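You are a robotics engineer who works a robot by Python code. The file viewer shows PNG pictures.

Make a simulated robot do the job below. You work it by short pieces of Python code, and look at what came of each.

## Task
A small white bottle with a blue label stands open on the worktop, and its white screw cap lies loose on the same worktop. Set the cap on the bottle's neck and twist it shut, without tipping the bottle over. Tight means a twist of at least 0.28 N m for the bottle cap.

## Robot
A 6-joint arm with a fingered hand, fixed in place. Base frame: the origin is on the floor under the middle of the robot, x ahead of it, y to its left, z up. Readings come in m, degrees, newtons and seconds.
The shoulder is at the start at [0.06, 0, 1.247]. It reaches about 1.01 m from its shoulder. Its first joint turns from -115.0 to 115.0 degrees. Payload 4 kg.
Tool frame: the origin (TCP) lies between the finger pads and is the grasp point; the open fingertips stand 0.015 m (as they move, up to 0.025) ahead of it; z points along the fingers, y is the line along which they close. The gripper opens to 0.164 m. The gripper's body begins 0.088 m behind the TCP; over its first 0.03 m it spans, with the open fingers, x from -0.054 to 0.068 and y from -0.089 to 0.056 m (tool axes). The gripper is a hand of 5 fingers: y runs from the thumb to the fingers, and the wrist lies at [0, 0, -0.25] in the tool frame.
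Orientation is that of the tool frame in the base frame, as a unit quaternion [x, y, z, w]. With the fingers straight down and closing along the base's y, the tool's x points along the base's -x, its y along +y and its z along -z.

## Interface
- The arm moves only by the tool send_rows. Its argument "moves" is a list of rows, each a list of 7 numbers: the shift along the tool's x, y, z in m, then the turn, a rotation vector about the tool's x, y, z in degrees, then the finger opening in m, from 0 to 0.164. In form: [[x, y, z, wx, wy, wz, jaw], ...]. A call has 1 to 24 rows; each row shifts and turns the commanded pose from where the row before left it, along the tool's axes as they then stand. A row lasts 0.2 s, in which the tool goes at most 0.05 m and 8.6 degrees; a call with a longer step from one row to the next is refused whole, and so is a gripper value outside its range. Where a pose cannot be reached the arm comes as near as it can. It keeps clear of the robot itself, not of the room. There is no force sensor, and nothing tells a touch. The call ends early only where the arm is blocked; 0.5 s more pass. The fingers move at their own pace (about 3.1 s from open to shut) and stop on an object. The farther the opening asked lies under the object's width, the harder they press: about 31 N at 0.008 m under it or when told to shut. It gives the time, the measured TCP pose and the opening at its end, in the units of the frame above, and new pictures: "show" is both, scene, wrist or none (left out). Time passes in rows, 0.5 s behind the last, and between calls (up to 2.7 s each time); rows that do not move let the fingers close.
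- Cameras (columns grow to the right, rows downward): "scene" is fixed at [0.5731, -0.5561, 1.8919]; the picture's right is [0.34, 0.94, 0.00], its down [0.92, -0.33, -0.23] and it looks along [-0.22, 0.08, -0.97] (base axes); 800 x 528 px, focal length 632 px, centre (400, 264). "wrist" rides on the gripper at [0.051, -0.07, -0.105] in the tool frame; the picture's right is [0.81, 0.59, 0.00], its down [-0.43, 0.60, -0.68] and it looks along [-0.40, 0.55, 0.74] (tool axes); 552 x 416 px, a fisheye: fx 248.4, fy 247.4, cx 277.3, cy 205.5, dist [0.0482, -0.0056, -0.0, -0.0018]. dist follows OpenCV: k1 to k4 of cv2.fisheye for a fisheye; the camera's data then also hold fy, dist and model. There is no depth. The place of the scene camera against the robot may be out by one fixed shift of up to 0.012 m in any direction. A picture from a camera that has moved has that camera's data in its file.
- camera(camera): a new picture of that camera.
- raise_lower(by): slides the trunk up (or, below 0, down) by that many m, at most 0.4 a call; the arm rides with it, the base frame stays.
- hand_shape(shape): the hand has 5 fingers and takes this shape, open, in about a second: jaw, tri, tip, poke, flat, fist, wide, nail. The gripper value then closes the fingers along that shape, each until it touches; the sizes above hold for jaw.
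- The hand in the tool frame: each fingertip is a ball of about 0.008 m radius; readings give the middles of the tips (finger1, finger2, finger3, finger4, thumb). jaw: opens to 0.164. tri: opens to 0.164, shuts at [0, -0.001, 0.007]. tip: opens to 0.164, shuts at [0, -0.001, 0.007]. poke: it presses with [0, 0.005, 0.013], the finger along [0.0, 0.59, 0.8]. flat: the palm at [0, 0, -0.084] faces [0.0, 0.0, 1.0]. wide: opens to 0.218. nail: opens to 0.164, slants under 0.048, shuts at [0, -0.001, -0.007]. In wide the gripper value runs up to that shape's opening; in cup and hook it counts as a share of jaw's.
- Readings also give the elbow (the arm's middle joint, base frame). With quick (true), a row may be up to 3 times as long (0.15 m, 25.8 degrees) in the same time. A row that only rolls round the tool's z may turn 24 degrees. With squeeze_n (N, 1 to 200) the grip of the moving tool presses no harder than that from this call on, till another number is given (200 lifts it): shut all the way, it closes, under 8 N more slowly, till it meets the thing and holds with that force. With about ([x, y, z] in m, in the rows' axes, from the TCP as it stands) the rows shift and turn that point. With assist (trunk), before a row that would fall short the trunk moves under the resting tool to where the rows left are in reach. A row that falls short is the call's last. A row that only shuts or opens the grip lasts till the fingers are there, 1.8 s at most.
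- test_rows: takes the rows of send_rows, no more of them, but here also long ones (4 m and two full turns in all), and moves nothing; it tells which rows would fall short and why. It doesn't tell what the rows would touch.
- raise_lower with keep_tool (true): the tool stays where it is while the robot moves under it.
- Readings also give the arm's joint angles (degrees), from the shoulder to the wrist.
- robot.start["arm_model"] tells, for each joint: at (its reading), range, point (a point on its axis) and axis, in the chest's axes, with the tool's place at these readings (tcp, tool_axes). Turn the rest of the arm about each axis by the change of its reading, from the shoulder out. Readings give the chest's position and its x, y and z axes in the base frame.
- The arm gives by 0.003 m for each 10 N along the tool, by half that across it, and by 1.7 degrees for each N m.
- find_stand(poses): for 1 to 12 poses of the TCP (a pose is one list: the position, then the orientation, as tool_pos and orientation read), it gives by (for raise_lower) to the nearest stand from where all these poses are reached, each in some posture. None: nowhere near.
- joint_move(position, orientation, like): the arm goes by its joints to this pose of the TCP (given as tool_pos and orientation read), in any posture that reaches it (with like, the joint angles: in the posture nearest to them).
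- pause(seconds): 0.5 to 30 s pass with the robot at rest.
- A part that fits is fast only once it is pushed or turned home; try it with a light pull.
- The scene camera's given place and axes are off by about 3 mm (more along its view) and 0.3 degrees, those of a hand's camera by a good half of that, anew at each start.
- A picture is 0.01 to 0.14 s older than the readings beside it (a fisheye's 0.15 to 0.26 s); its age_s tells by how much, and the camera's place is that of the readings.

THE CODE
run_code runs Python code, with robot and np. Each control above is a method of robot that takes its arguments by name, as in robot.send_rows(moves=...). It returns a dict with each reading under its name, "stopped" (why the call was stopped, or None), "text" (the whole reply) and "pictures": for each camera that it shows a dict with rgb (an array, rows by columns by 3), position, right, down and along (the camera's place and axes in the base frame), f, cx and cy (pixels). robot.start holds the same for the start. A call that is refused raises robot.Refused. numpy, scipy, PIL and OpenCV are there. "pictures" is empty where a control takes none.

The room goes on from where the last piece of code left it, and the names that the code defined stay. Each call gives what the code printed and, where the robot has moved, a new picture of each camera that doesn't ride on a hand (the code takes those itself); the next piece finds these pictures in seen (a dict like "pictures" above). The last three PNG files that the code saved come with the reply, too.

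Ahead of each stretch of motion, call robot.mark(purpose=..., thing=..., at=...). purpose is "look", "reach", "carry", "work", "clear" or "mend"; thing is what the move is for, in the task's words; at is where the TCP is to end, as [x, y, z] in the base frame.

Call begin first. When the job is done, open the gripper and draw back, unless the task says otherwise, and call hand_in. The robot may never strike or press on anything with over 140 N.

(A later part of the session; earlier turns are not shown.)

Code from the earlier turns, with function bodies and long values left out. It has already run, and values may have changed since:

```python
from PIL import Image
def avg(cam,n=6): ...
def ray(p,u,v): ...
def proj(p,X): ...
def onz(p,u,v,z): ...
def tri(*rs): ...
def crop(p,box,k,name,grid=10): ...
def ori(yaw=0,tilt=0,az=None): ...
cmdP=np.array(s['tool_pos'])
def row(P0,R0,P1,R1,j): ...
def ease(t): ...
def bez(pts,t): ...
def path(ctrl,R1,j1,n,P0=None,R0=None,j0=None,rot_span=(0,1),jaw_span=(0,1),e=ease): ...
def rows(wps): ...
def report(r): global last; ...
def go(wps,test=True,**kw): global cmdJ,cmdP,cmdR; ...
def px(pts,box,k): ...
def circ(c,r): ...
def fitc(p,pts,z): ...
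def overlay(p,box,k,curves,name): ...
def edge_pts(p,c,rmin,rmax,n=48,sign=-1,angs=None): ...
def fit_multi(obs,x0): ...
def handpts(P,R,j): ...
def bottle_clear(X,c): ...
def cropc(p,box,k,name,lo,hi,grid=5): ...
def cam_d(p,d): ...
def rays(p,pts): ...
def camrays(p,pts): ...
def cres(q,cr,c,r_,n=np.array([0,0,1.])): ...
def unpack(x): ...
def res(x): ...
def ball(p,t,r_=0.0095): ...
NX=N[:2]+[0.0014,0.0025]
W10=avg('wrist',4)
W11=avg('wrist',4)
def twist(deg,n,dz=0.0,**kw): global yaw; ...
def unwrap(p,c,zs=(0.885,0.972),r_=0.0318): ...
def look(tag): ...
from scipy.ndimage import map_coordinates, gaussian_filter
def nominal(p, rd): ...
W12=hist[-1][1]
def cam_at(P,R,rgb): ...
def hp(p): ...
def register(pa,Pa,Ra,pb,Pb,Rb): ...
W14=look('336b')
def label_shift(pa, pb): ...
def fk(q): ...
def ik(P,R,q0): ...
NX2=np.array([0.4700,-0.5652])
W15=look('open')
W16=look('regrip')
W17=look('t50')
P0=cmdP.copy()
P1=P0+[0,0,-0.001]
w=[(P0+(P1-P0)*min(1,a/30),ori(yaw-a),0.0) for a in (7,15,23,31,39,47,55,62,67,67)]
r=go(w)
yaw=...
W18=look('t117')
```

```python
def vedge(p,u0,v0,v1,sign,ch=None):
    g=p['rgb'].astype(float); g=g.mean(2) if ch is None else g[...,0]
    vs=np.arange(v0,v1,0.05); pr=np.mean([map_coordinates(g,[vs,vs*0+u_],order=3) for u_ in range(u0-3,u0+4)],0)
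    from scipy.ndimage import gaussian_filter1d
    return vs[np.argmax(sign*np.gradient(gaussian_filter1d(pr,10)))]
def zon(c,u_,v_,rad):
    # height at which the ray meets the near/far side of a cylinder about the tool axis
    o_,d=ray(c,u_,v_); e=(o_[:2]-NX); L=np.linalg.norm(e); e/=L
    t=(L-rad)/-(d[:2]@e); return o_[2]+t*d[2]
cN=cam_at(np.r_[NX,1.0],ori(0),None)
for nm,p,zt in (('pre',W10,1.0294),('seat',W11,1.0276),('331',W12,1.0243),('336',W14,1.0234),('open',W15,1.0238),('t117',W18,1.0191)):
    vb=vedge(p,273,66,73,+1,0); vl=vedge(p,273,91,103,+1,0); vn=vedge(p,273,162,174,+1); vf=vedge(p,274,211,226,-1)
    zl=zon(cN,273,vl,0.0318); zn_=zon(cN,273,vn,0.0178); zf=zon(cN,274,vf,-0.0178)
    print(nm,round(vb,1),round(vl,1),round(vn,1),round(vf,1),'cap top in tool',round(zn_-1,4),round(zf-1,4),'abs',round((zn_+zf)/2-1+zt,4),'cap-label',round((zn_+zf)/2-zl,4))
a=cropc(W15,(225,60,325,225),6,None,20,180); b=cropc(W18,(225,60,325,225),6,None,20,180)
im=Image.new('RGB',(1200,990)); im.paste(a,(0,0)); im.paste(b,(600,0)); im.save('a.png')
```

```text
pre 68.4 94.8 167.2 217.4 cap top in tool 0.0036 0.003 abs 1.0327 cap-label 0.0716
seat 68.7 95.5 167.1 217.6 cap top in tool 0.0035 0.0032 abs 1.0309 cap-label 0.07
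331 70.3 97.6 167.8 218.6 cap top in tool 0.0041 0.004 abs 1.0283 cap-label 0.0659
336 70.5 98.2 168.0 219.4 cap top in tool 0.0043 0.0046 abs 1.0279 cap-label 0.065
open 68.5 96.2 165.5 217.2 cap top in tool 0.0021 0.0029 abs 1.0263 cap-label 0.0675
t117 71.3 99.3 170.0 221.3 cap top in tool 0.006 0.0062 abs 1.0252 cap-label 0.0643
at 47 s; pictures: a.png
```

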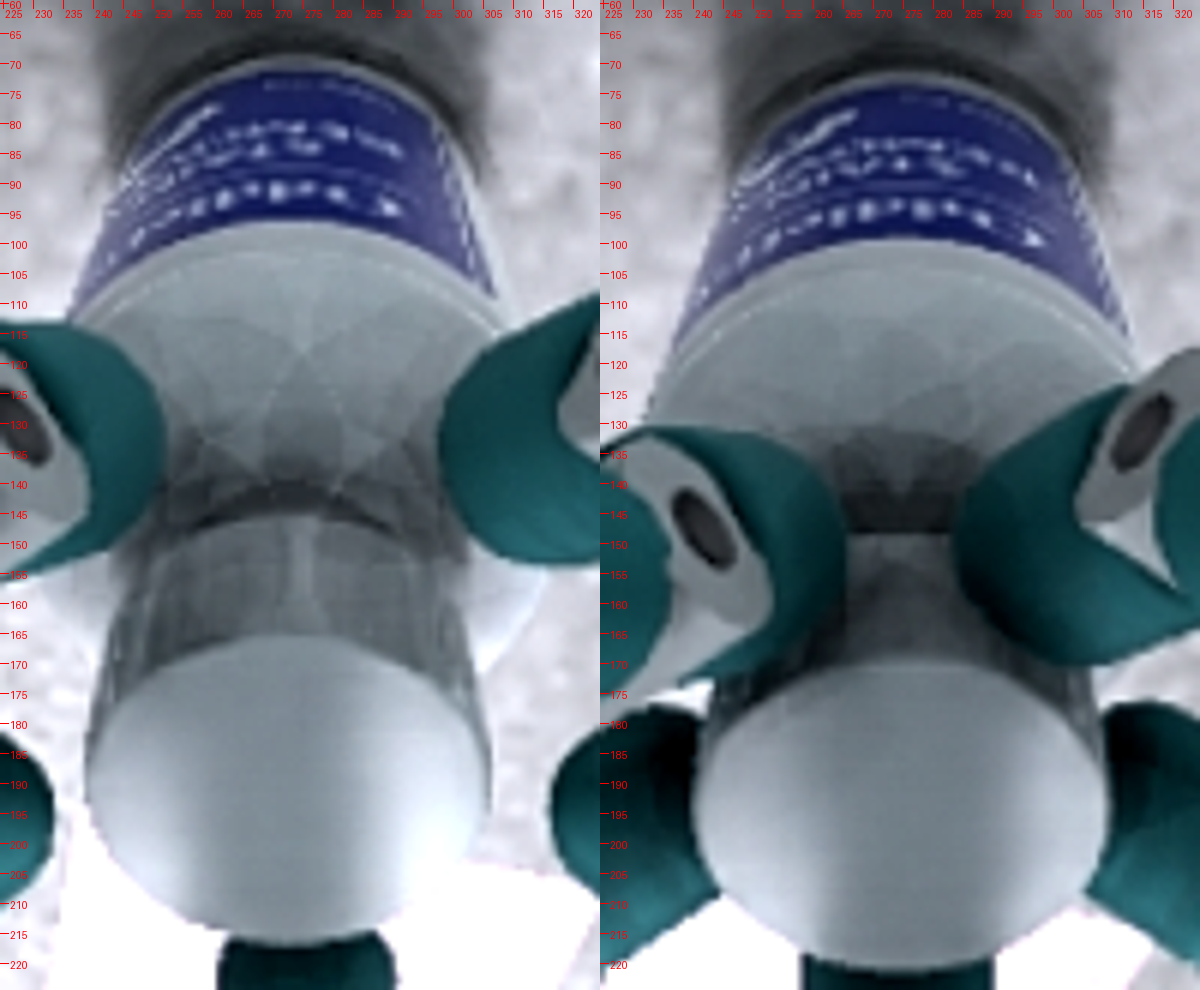

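```python
NX3=np.array([0.4703,-0.5660]); P1=np.r_[NX3,1.0208]
robot.mark(purpose='work',thing='cap',at=[float(x) for x in P1])
w=[(np.r_[NX2,1.010],ori(yaw),0.0),(np.r_[NX3,1.017],ori(yaw),0.0),(P1,ori(yaw),0.0),(P1,ori(yaw),0.053)]
w+=[(P1,ori(yaw+a),0.053) for a in (12,35,58,81,104,127,150,173,191,200)]
r=go(w)
if r is not None: yaw+=200
W19=look('open2')
```

```text
t 51.4 stopped None pos [0.4701, -0.5667, 1.023] err [-0.0002 -0.0007  0.0022] rot err [ 0.22 -0.12 -0.15] gap 0.0543
 joints [54.1, 56.2, 0.0, 59.0, -0.1, 64.9, -32.8] chest [0.0024, -0.0021, 1.2461]
 tips [[0.0333, -0.0096, 0.0059], [0.0192, 0.0265, 0.0053], [-0.0201, 0.0271, 0.0062], [-0.0314, -0.011, 0.0052], [0.0001, -0.0346, 0.0059]]
at 51 s; pictures: scene, u.png, a.png
```

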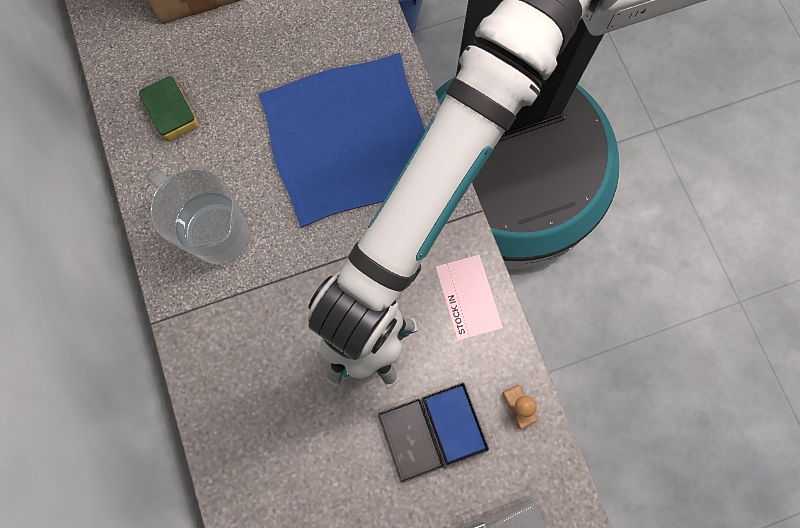

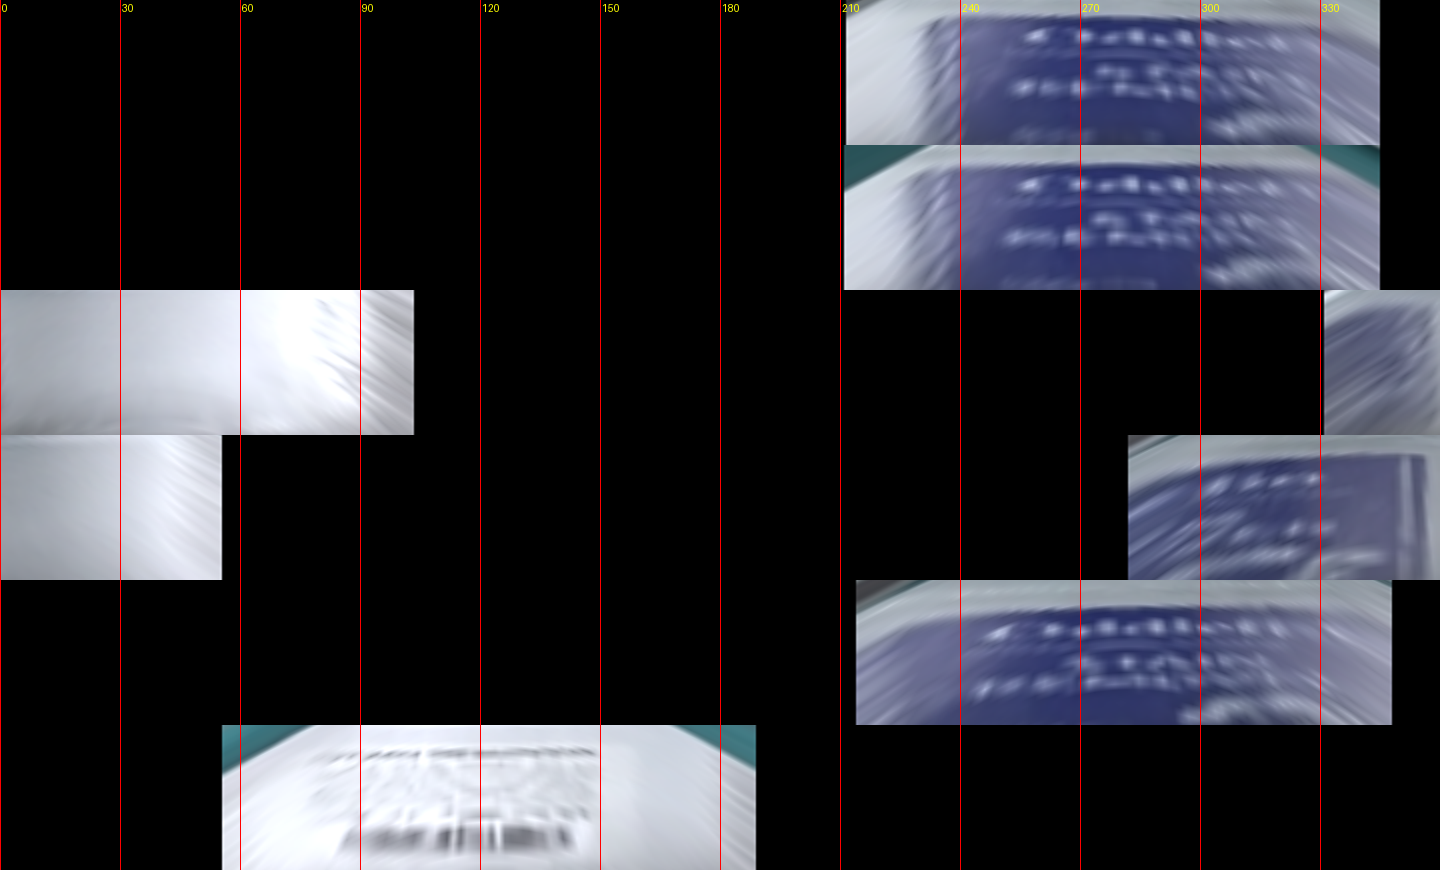

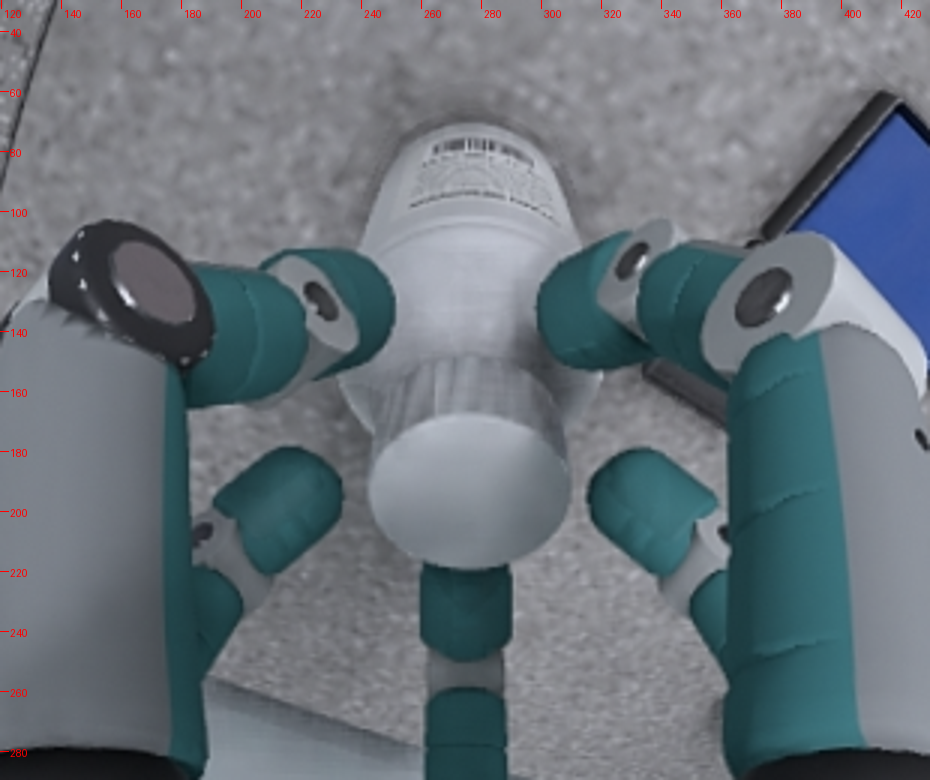

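```python
NX3=np.array([0.4701,-0.5668]); P0=np.r_[NX3,1.0205]
robot.mark(purpose='work',thing='cap',at=[float(NX3[0]),float(NX3[1]),1.019])
w=[(P0,ori(yaw),0.046),(P0,ori(yaw),0.0)]
w+=[(P0+[0,0,-dz],ori(yaw),0.0) for dz in (0.005,0.011,0.0175)]
P1=w[-1][0]
w+=[(P1,ori(yaw-a),0.0) for a in (6,14,22,30,38,46,54,62,70,78,85,90,90)]
r=go(w)
if r is not None: yaw-=90
W20=look('t90')
```

```text
t 56.0 stopped None pos [0.4699, -0.5666, 1.0171] err [-0.0002  0.0002  0.0141] rot err [-0.3   0.29 -0.41] gap 0.0433
 joints [54.2, 56.9, 0.0, 58.5, -0.1, 64.2, 57.0] chest [-0.0011, 0.0, 1.2463]
 tips [[0.0215, -0.0078, 0.0026], [0.0133, 0.018, 0.0028], [-0.0131, 0.0172, 0.003], [-0.0204, -0.0086, 0.0022], [0.0007, -0.0238, 0.0035]]
at 56 s; pictures: scene, u.png, a.png
```

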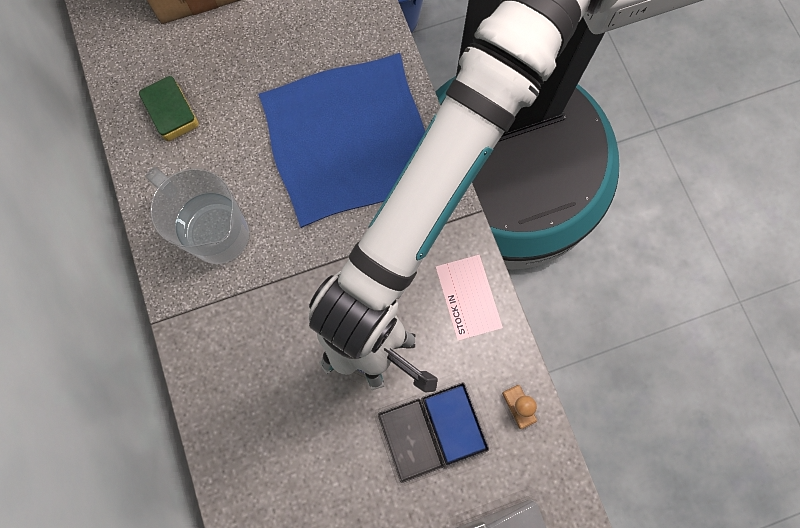

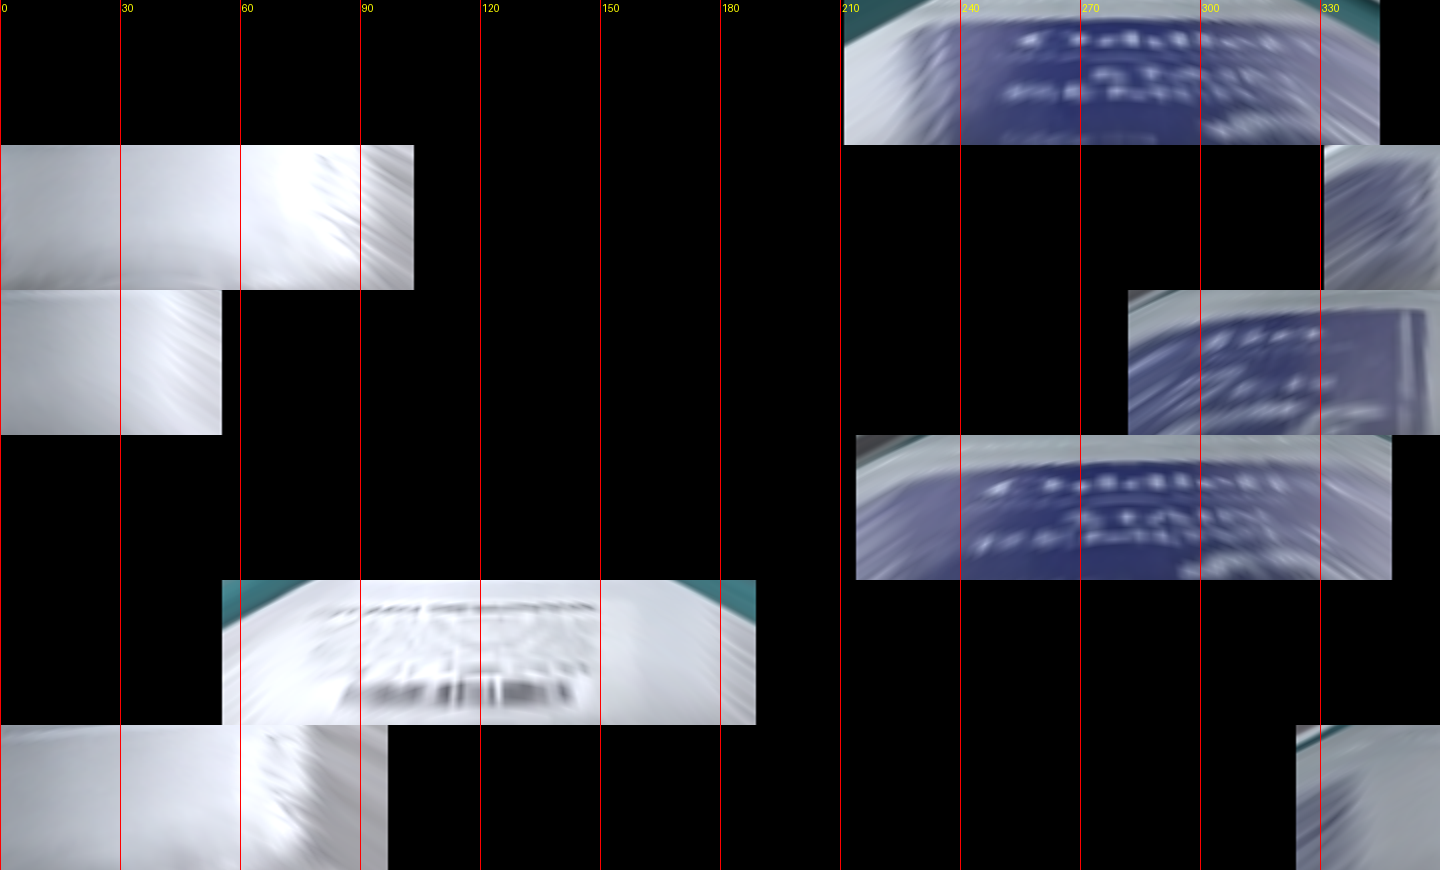

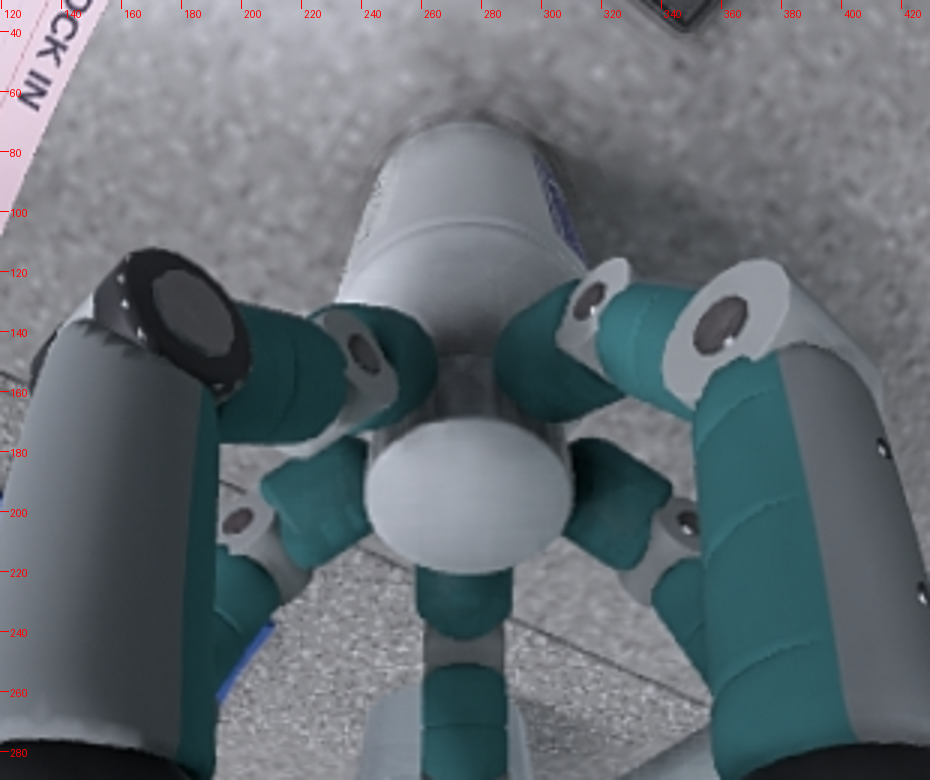

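```python
P0=cmdP.copy(); P1=P0+[0,0,-0.001]
w=[(P0+(P1-P0)*min(1,a/22),ori(yaw-a),0.0) for a in (6,14,22,30,38,45,50,50)]
r=go(w)
if r is not None: yaw-=50
W21=look('t140')
```

```text
t 57.6 stopped None pos [0.4704, -0.5663, 1.0172] err [0.0003 0.0005 0.0152] rot err [ 0.17  0.44 -0.3 ] gap 0.0433
 joints [54.1, 57.0, 0.0, 58.6, -0.1, 64.0, 107.0] chest [-0.0011, 0.0, 1.2463]
 tips [[0.0215, -0.0078, 0.0026], [0.0133, 0.018, 0.0028], [-0.0131, 0.0172, 0.003], [-0.0204, -0.0086, 0.0022], [0.0007, -0.0238, 0.0035]]
at 58 s; pictures: scene, u.png, a.png
```

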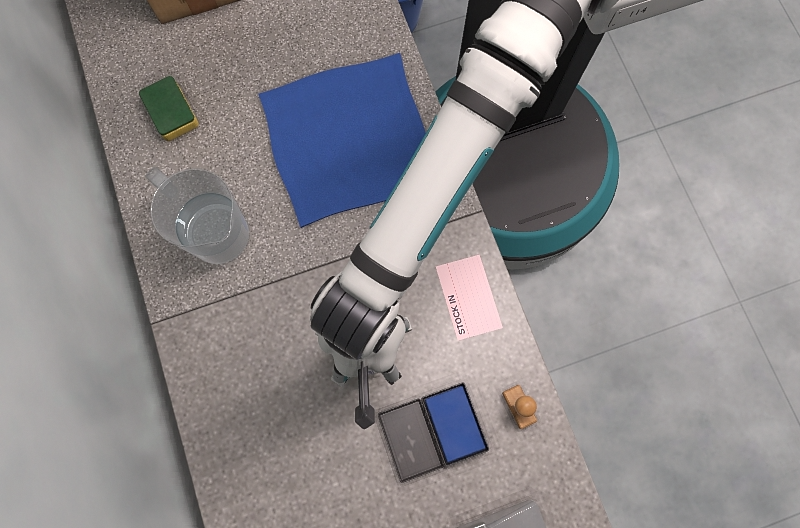

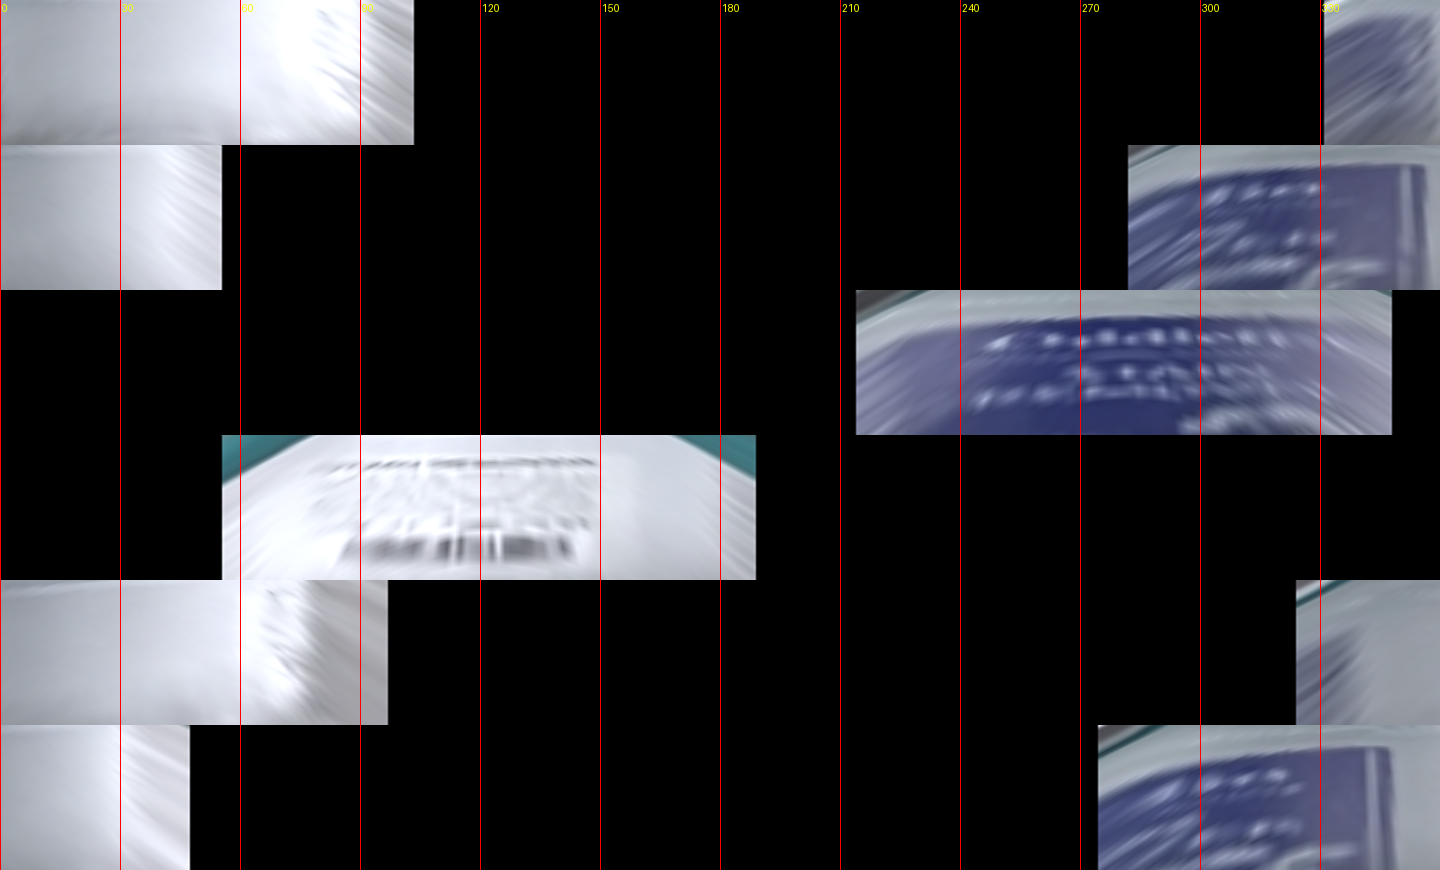

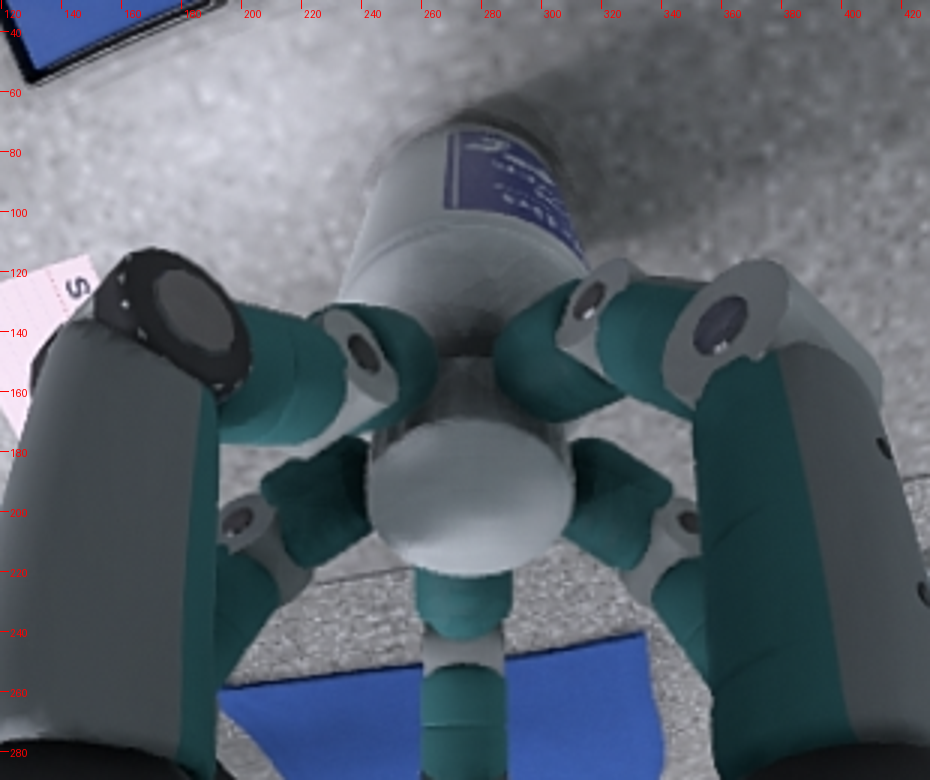

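```python
P0=cmdP.copy(); P1=P0+[0,0,-0.0005]
w=[(P0+(P1-P0)*min(1,a/22),ori(yaw-a),0.0) for a in (6,14,22,30,38,46,53,58,62,62)]
r=go(w)
if r is not None: yaw-=62
W22=look('t202')
def captop(p,zt):
    vl=vedge(p,273,91,103,+1,0); vn=vedge(p,274,162,174,+1); vf=vedge(p,274,211,226,-1)
    zl=zon(cN,273,vl,0.0318); zn_=zon(cN,273,vn,0.0178); zf=zon(cN,274,vf,-0.0178)
    print(round(vl,1),round(vn,1),round(vf,1),'cap top in tool',round((zn_+zf)/2-1,4),'abs',round((zn_+zf)/2-1+zt,4),'cap-label',round((zn_+zf)/2-zl,4))
captop(W18,1.0191); captop(W21,1.0172); captop(W22,last['tool_pos'][2])
a=cropc(W18,(225,60,325,225),6,None,20,180); b=cropc(W22,(225,60,325,225),6,None,20,180)
im=Image.new('RGB',(1200,990)); im.paste(a,(0,0)); im.paste(b,(600,0)); im.save('a.png')
```

```text
t 59.8 stopped None pos [0.4707, -0.5685, 1.0163] err [ 0.0006 -0.0017  0.0148] rot err [ 0.89  0.26 -0.02] gap 0.0434
 joints [54.1, 56.8, 0.0, 59.1, -0.1, 63.2, 169.3] chest [-0.0008, -0.0001, 1.2464]
 tips [[0.0215, -0.0078, 0.0026], [0.0133, 0.018, 0.0028], [-0.0135, 0.0156, 0.0039], [-0.0204, -0.0086, 0.0022], [0.0007, -0.0238, 0.0035]]
99.3 169.9 221.3 cap top in tool 0.0061 abs 1.0252 cap-label 0.0642
99.4 169.6 221.7 cap top in tool 0.0061 abs 1.0233 cap-label 0.0639
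100.3 170.1 222.3 cap top in tool 0.0065 abs 1.0228 cap-label 0.0624
at 60 s; pictures: scene, u.png, a.png
```

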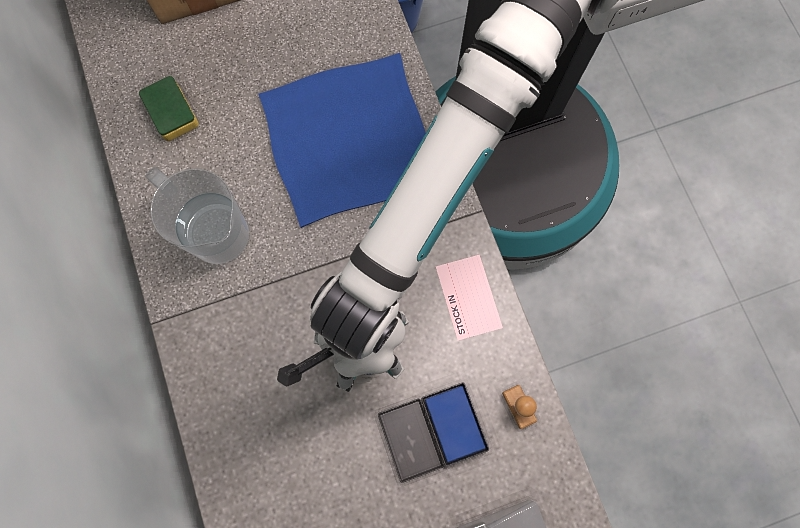

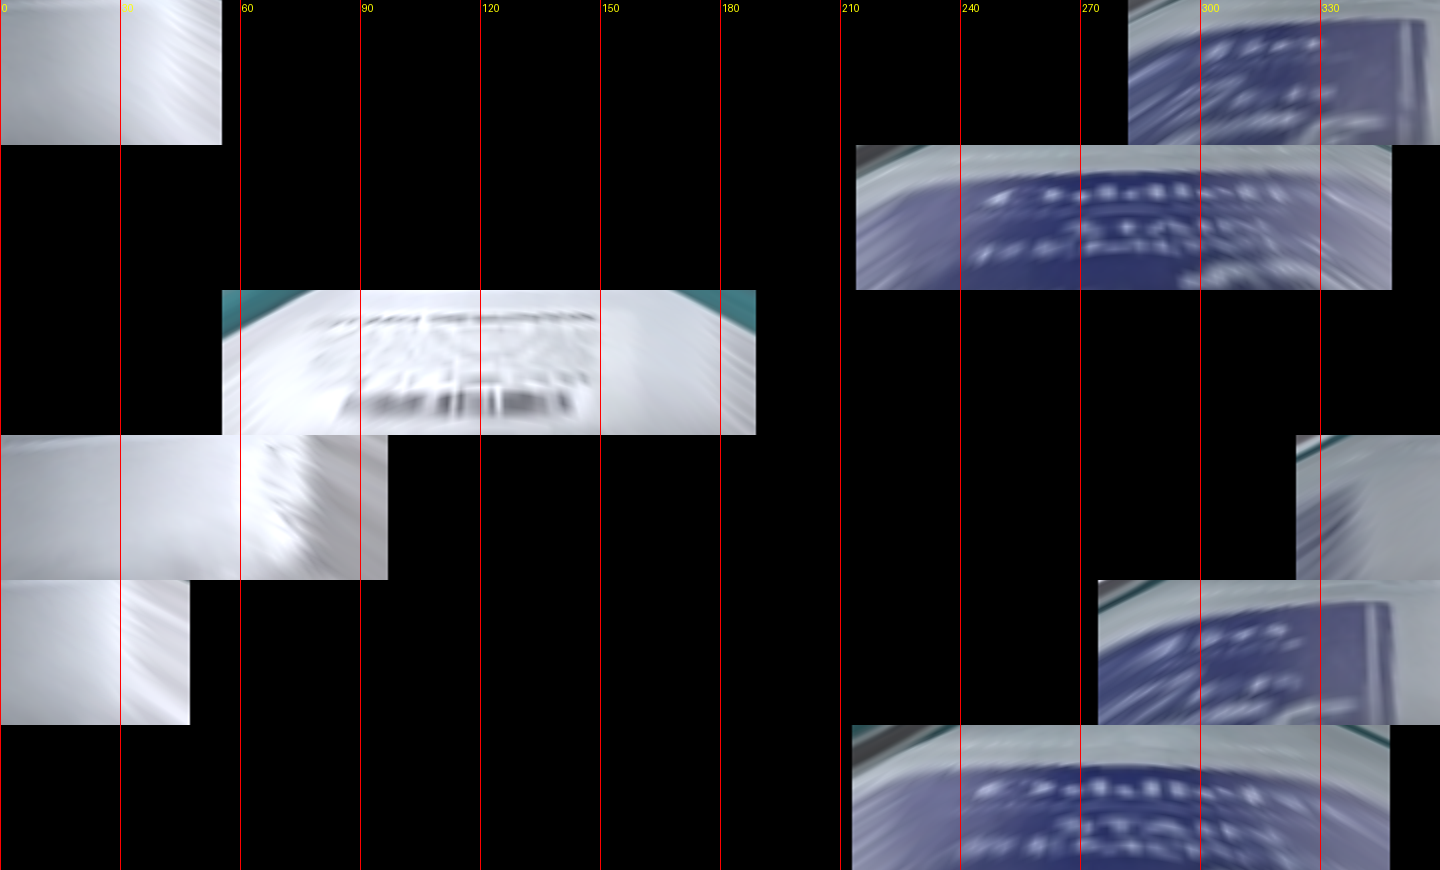

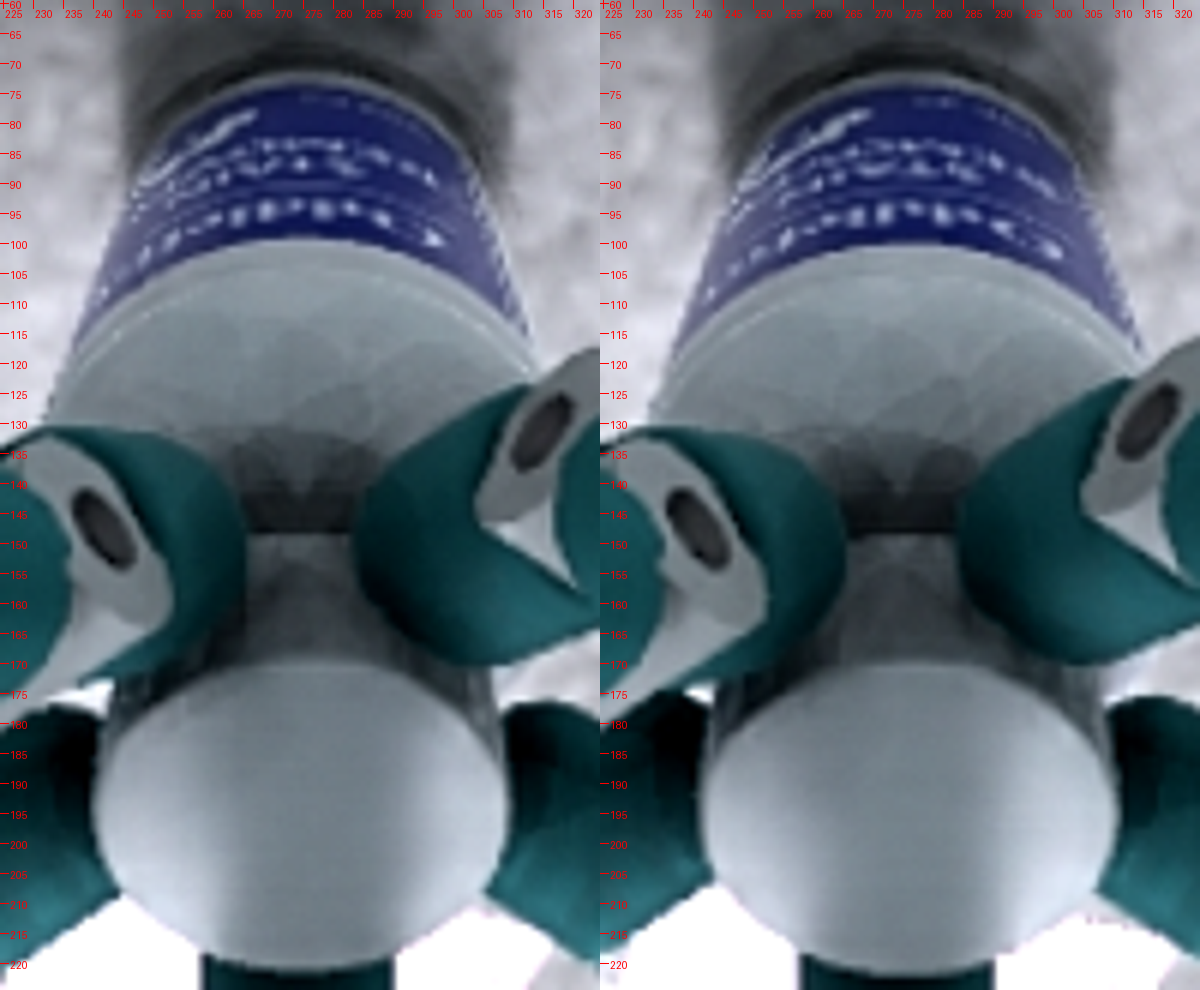

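```python
NX4=np.array([0.4703,-0.5670]); P1=np.r_[NX4,1.0185]
robot.mark(purpose='work',thing='cap',at=[float(x) for x in P1])
w=[(np.r_[NX3,1.007],ori(yaw),0.0),(np.r_[NX4,1.0145],ori(yaw),0.0),(P1,ori(yaw),0.0),(P1,ori(yaw),0.053)]
w+=[(P1,ori(yaw+a),0.053) for a in (12,35,58,81,104,127,150,173,191,200)]
r=go(w)
if r is not None: yaw+=200
W23=look('open3')
captop(W19,1.023); captop(W23,last['tool_pos'][2])
a=cropc(W19,(225,60,325,225),6,None,40,220); b=cropc(W23,(225,60,325,225),6,None,40,220)
im=Image.new('RGB',(1200,990)); im.paste(a,(0,0)); im.paste(b,(600,0)); im.save('a.png')
```

```text
t 63.7 stopped None pos [0.4703, -0.5681, 1.0198] err [ 0.     -0.0011  0.0013] rot err [ 0.    0.   -0.24] gap 0.053
 joints [54.2, 56.5, 0.0, 58.8, 0.0, 64.5, -31.0] chest [0.001, -0.0028, 1.247]
 tips [[0.0332, -0.0111, 0.0066], [0.0207, 0.0285, 0.0056], [-0.0195, 0.0278, 0.006], [-0.0328, -0.0095, 0.0055], [0.0006, -0.0336, 0.0069]]
94.8 167.3 219.2 cap top in tool 0.0041 abs 1.0271 cap-label 0.0723
96.5 168.7 219.8 cap top in tool 0.0049 abs 1.0247 cap-label 0.0693
at 64 s; pictures: scene, u.png, a.png
```

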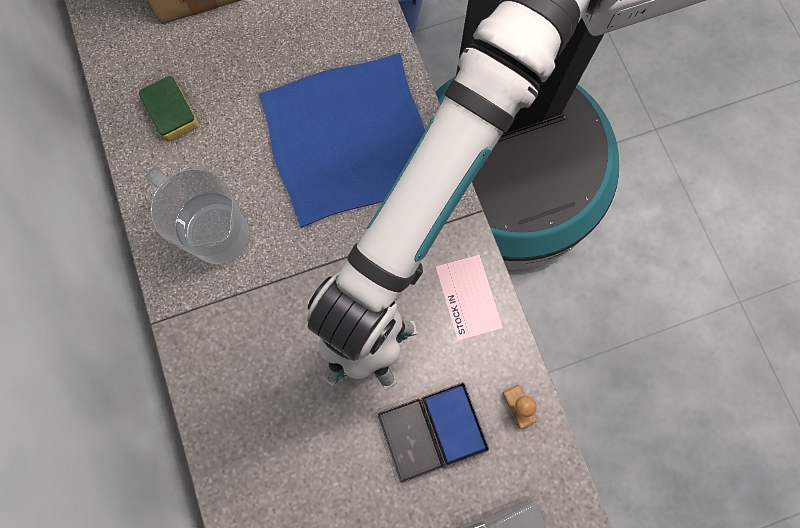

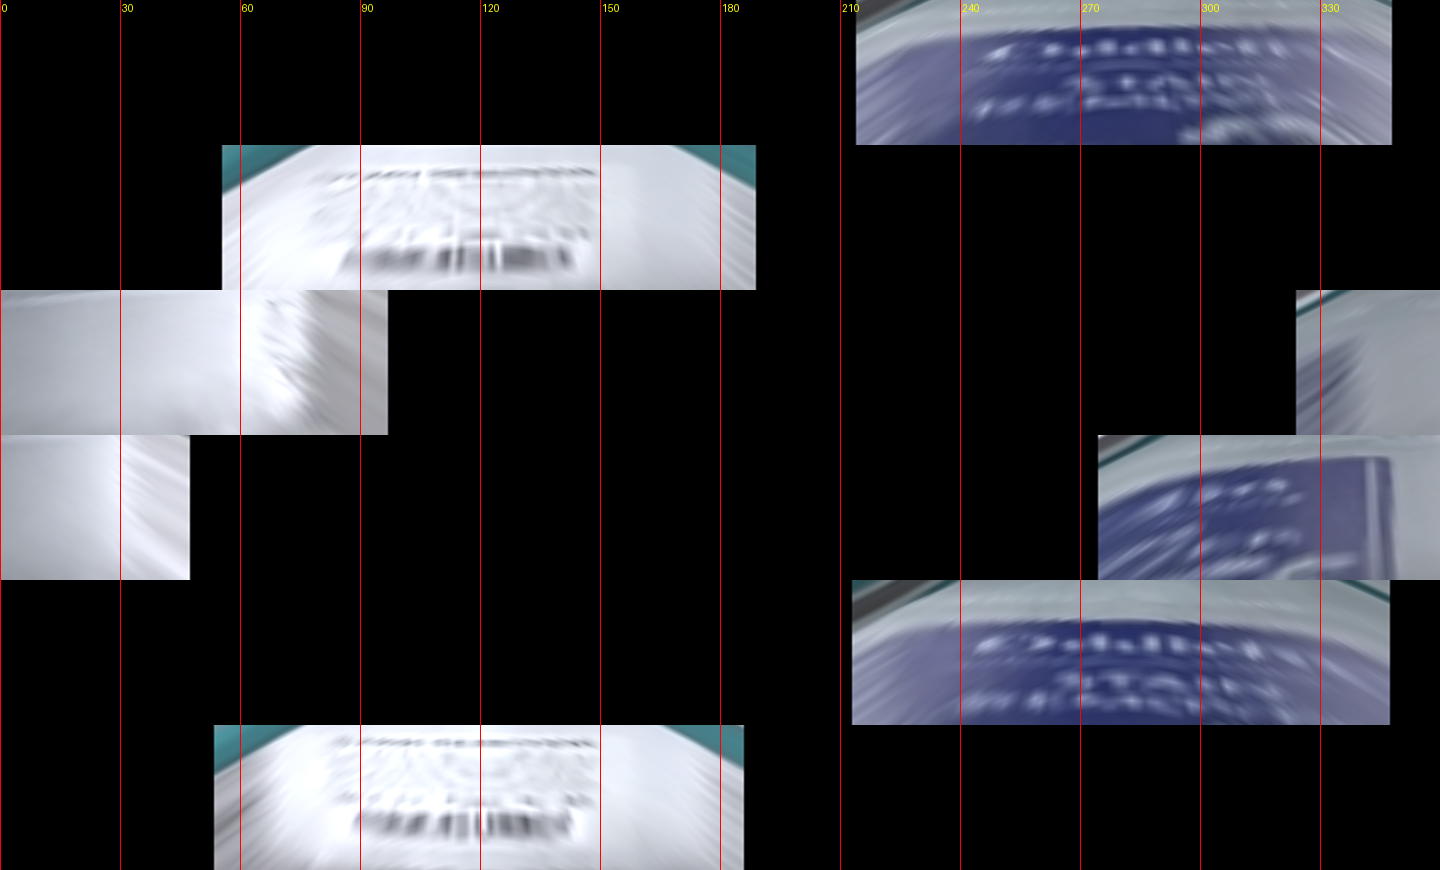

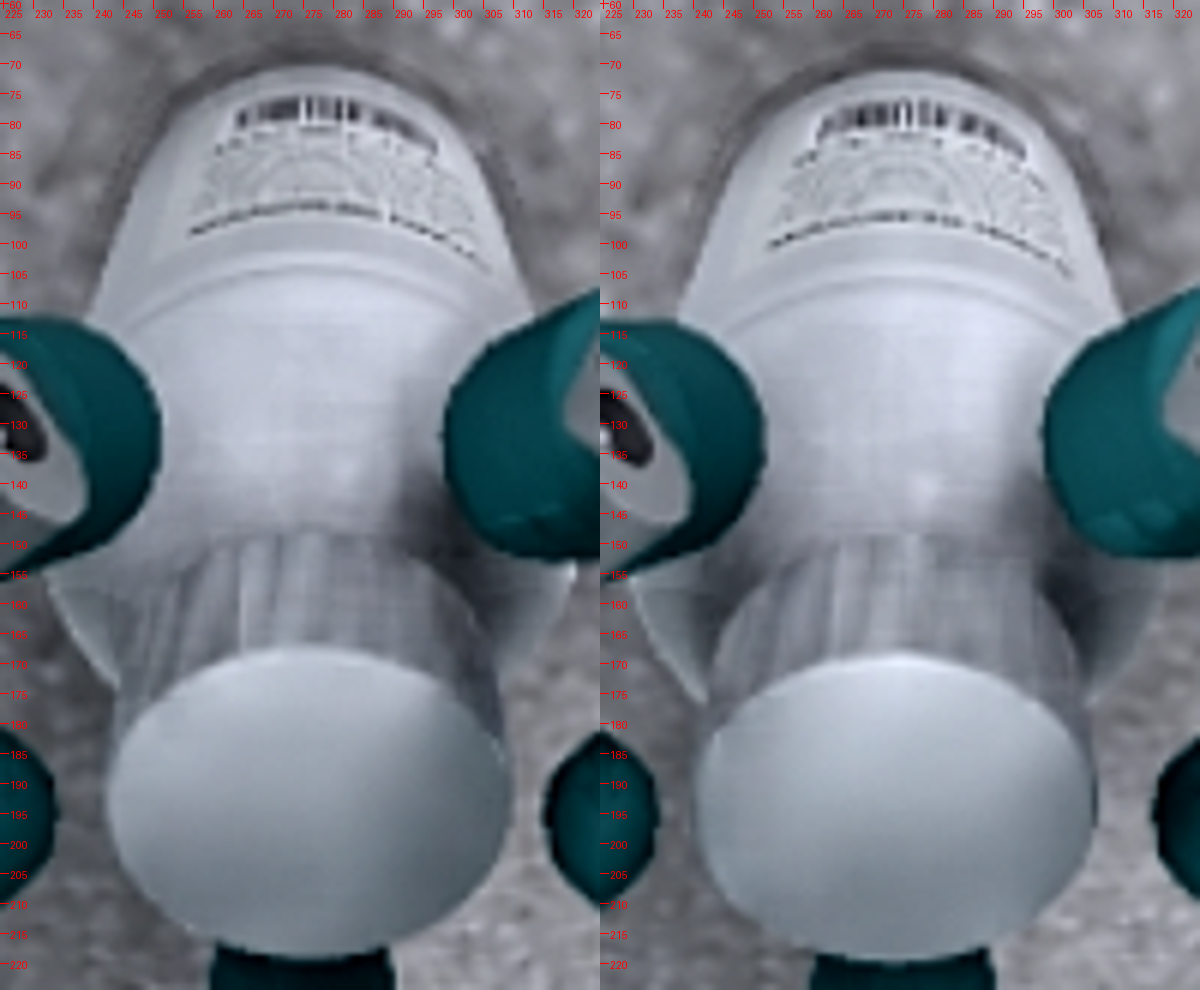

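```python
NX4=np.array([0.4703,-0.5672]); P0=np.r_[NX4,1.0185]
robot.mark(purpose='work',thing='cap',at=[float(NX4[0]),float(NX4[1]),1.016])
w=[(P0,ori(yaw),0.046),(P0,ori(yaw),0.0)]
w+=[(P0+[0,0,-dz],ori(yaw),0.0) for dz in (0.005,0.011,0.0175)]
P1=w[-1][0]
w+=[(P1,ori(yaw-a),0.0) for a in (6,14,22,30,38,46,54,62,70,78,85,90,90)]
r=go(w)
if r is not None: yaw-=90
W24=look('t90b'); captop(W20,1.0171); captop(W24,last['tool_pos'][2])
```

```text
t 68.9 stopped None pos [0.4713, -0.5687, 1.0152] err [ 0.001  -0.0015  0.0142] rot err [-0.38  0.43 -0.54] gap 0.039
 joints [54.1, 57.2, 0.0, 58.4, -0.2, 63.8, 59.0] chest [0.0001, -0.0005, 1.2457]
 tips [[0.018, -0.0108, 0.0019], [0.019, 0.0183, 0.0026], [-0.0114, 0.023, 0.003], [-0.02, -0.0038, 0.0015], [-0.0001, -0.0181, 0.0028]]
101.9 169.3 221.0 cap top in tool 0.0057 abs 1.0228 cap-label 0.0583
100.8 172.4 225.4 cap top in tool 0.0087 abs 1.0239 cap-label 0.0636
at 69 s; pictures: scene, u.png, a.png
```

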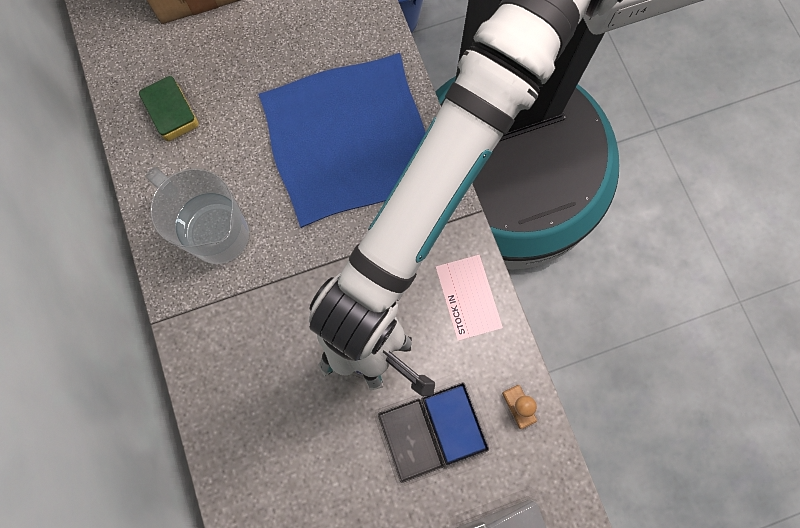

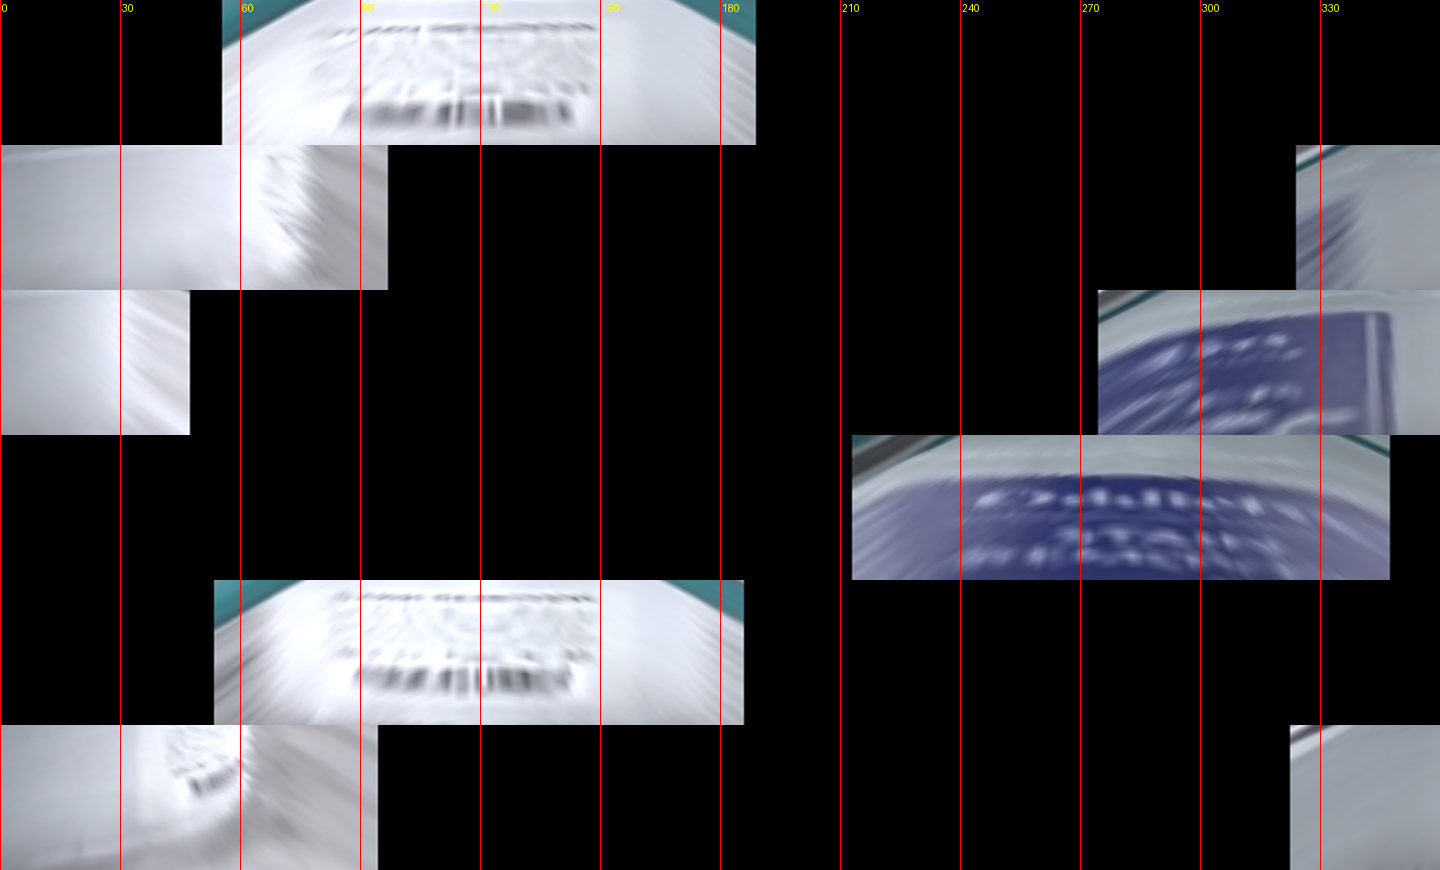

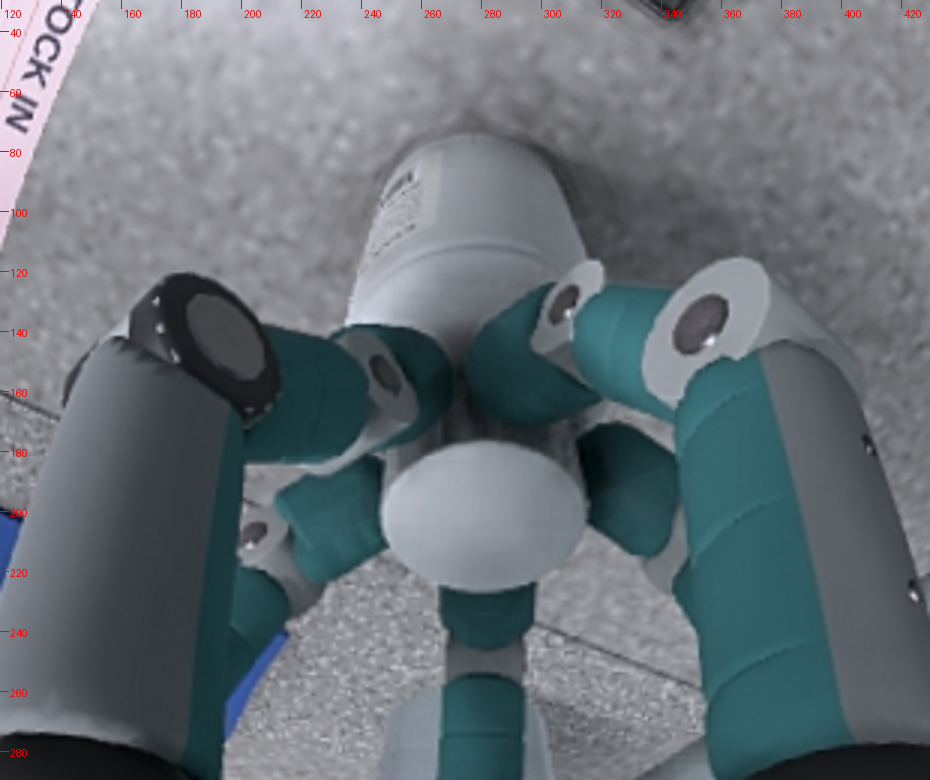

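```python
r=robot.pause(seconds=0.5); report(r)
W25=avg('wrist',4)
Pn=np.r_[NX4,1.0152]
print('yaw',yaw)
print('settle',register(W24,Pn,ori(yaw),W25,Pn,ori(yaw)))
print('vs W20 (running)',register(W20,np.r_[NX3,1.0171],ori(yaw+2),W25,Pn,ori(yaw)))
print('vs W16 (regrip)',register(W16,np.r_[NX2,1.0233],ori(-194.5),W25,Pn,ori(yaw)))
print('W20 vs W16',register(W16,np.r_[NX2,1.0233],ori(-194.5),W20,np.r_[NX3,1.0171],ori(yaw+2)))
print('W21 vs W17',register(W17,np.r_[NX2,1.0201],ori(-244.5),W21,np.r_[NX3,1.0172],ori(-251.5)))
print('W18 vs W15 open',register(W15,np.r_[NX2,1.0238],ori(-314.5),W18,np.r_[NX2,1.0191],ori(-311.5)))
print('W22 vs W15 open',register(W15,np.r_[NX2,1.0238],ori(-314.5),W22,np.r_[NX3,1.0163],ori(-313.5)))
a=crop(W20,(190,55,360,265),4,None); b=crop(W25,(190,55,360,265),4,None)
im=Image.new('RGB',(1360,840)); im.paste(a,(0,0)); im.paste(b,(680,0)); im.save('a.png')
```

```text
t 69.4 stopped None pos [0.4715, -0.5686, 1.0151] err [ 0.0012 -0.0014  0.0141] rot err [-0.38  0.43 -0.32] gap 0.039
 joints [54.1, 57.3, 0.0, 58.4, -0.2, 63.8, 59.2] chest [-0.0, -0.0005, 1.2457]
 tips [[0.018, -0.0108, 0.0019], [0.019, 0.0183, 0.0026], [-0.0114, 0.023, 0.003], [-0.02, -0.0038, 0.0015], [-0.0001, -0.0181, 0.0028]]
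yaw -203.5
settle (array([ 0.116, -0.001, -0.062,  0.022,  0.02 , -1.502]), 10383, np.float64(0.99))
vs W20 (running) (array([ 0.648, -0.751, -1.488, -0.334,  0.06 , -2.164]), 9880, np.float64(0.99))
vs W16 (regrip) (array([ 0.731, -0.836, -0.225, -0.506, -0.272,  0.545]), 8272, np.float64(0.99))
W20 vs W16 (array([-0.081, -0.094,  1.25 , -0.17 , -0.344,  2.709]), 8702, np.float64(0.99))
W21 vs W17 (array([ 0.831,  0.591, -0.626, -0.182, -0.041,  1.555]), 7131, np.float64(0.98))
W18 vs W15 open (array([ 0.52 , -1.236, -0.396, -0.611, -0.317,  1.464]), 7870, np.float64(0.96))
W22 vs W15 open (array([ 1.898, -1.315, -0.935, -0.486, -0.284,  1.88 ]), 8180, np.float64(0.97))
at 69 s; pictures: scene, a.png
```

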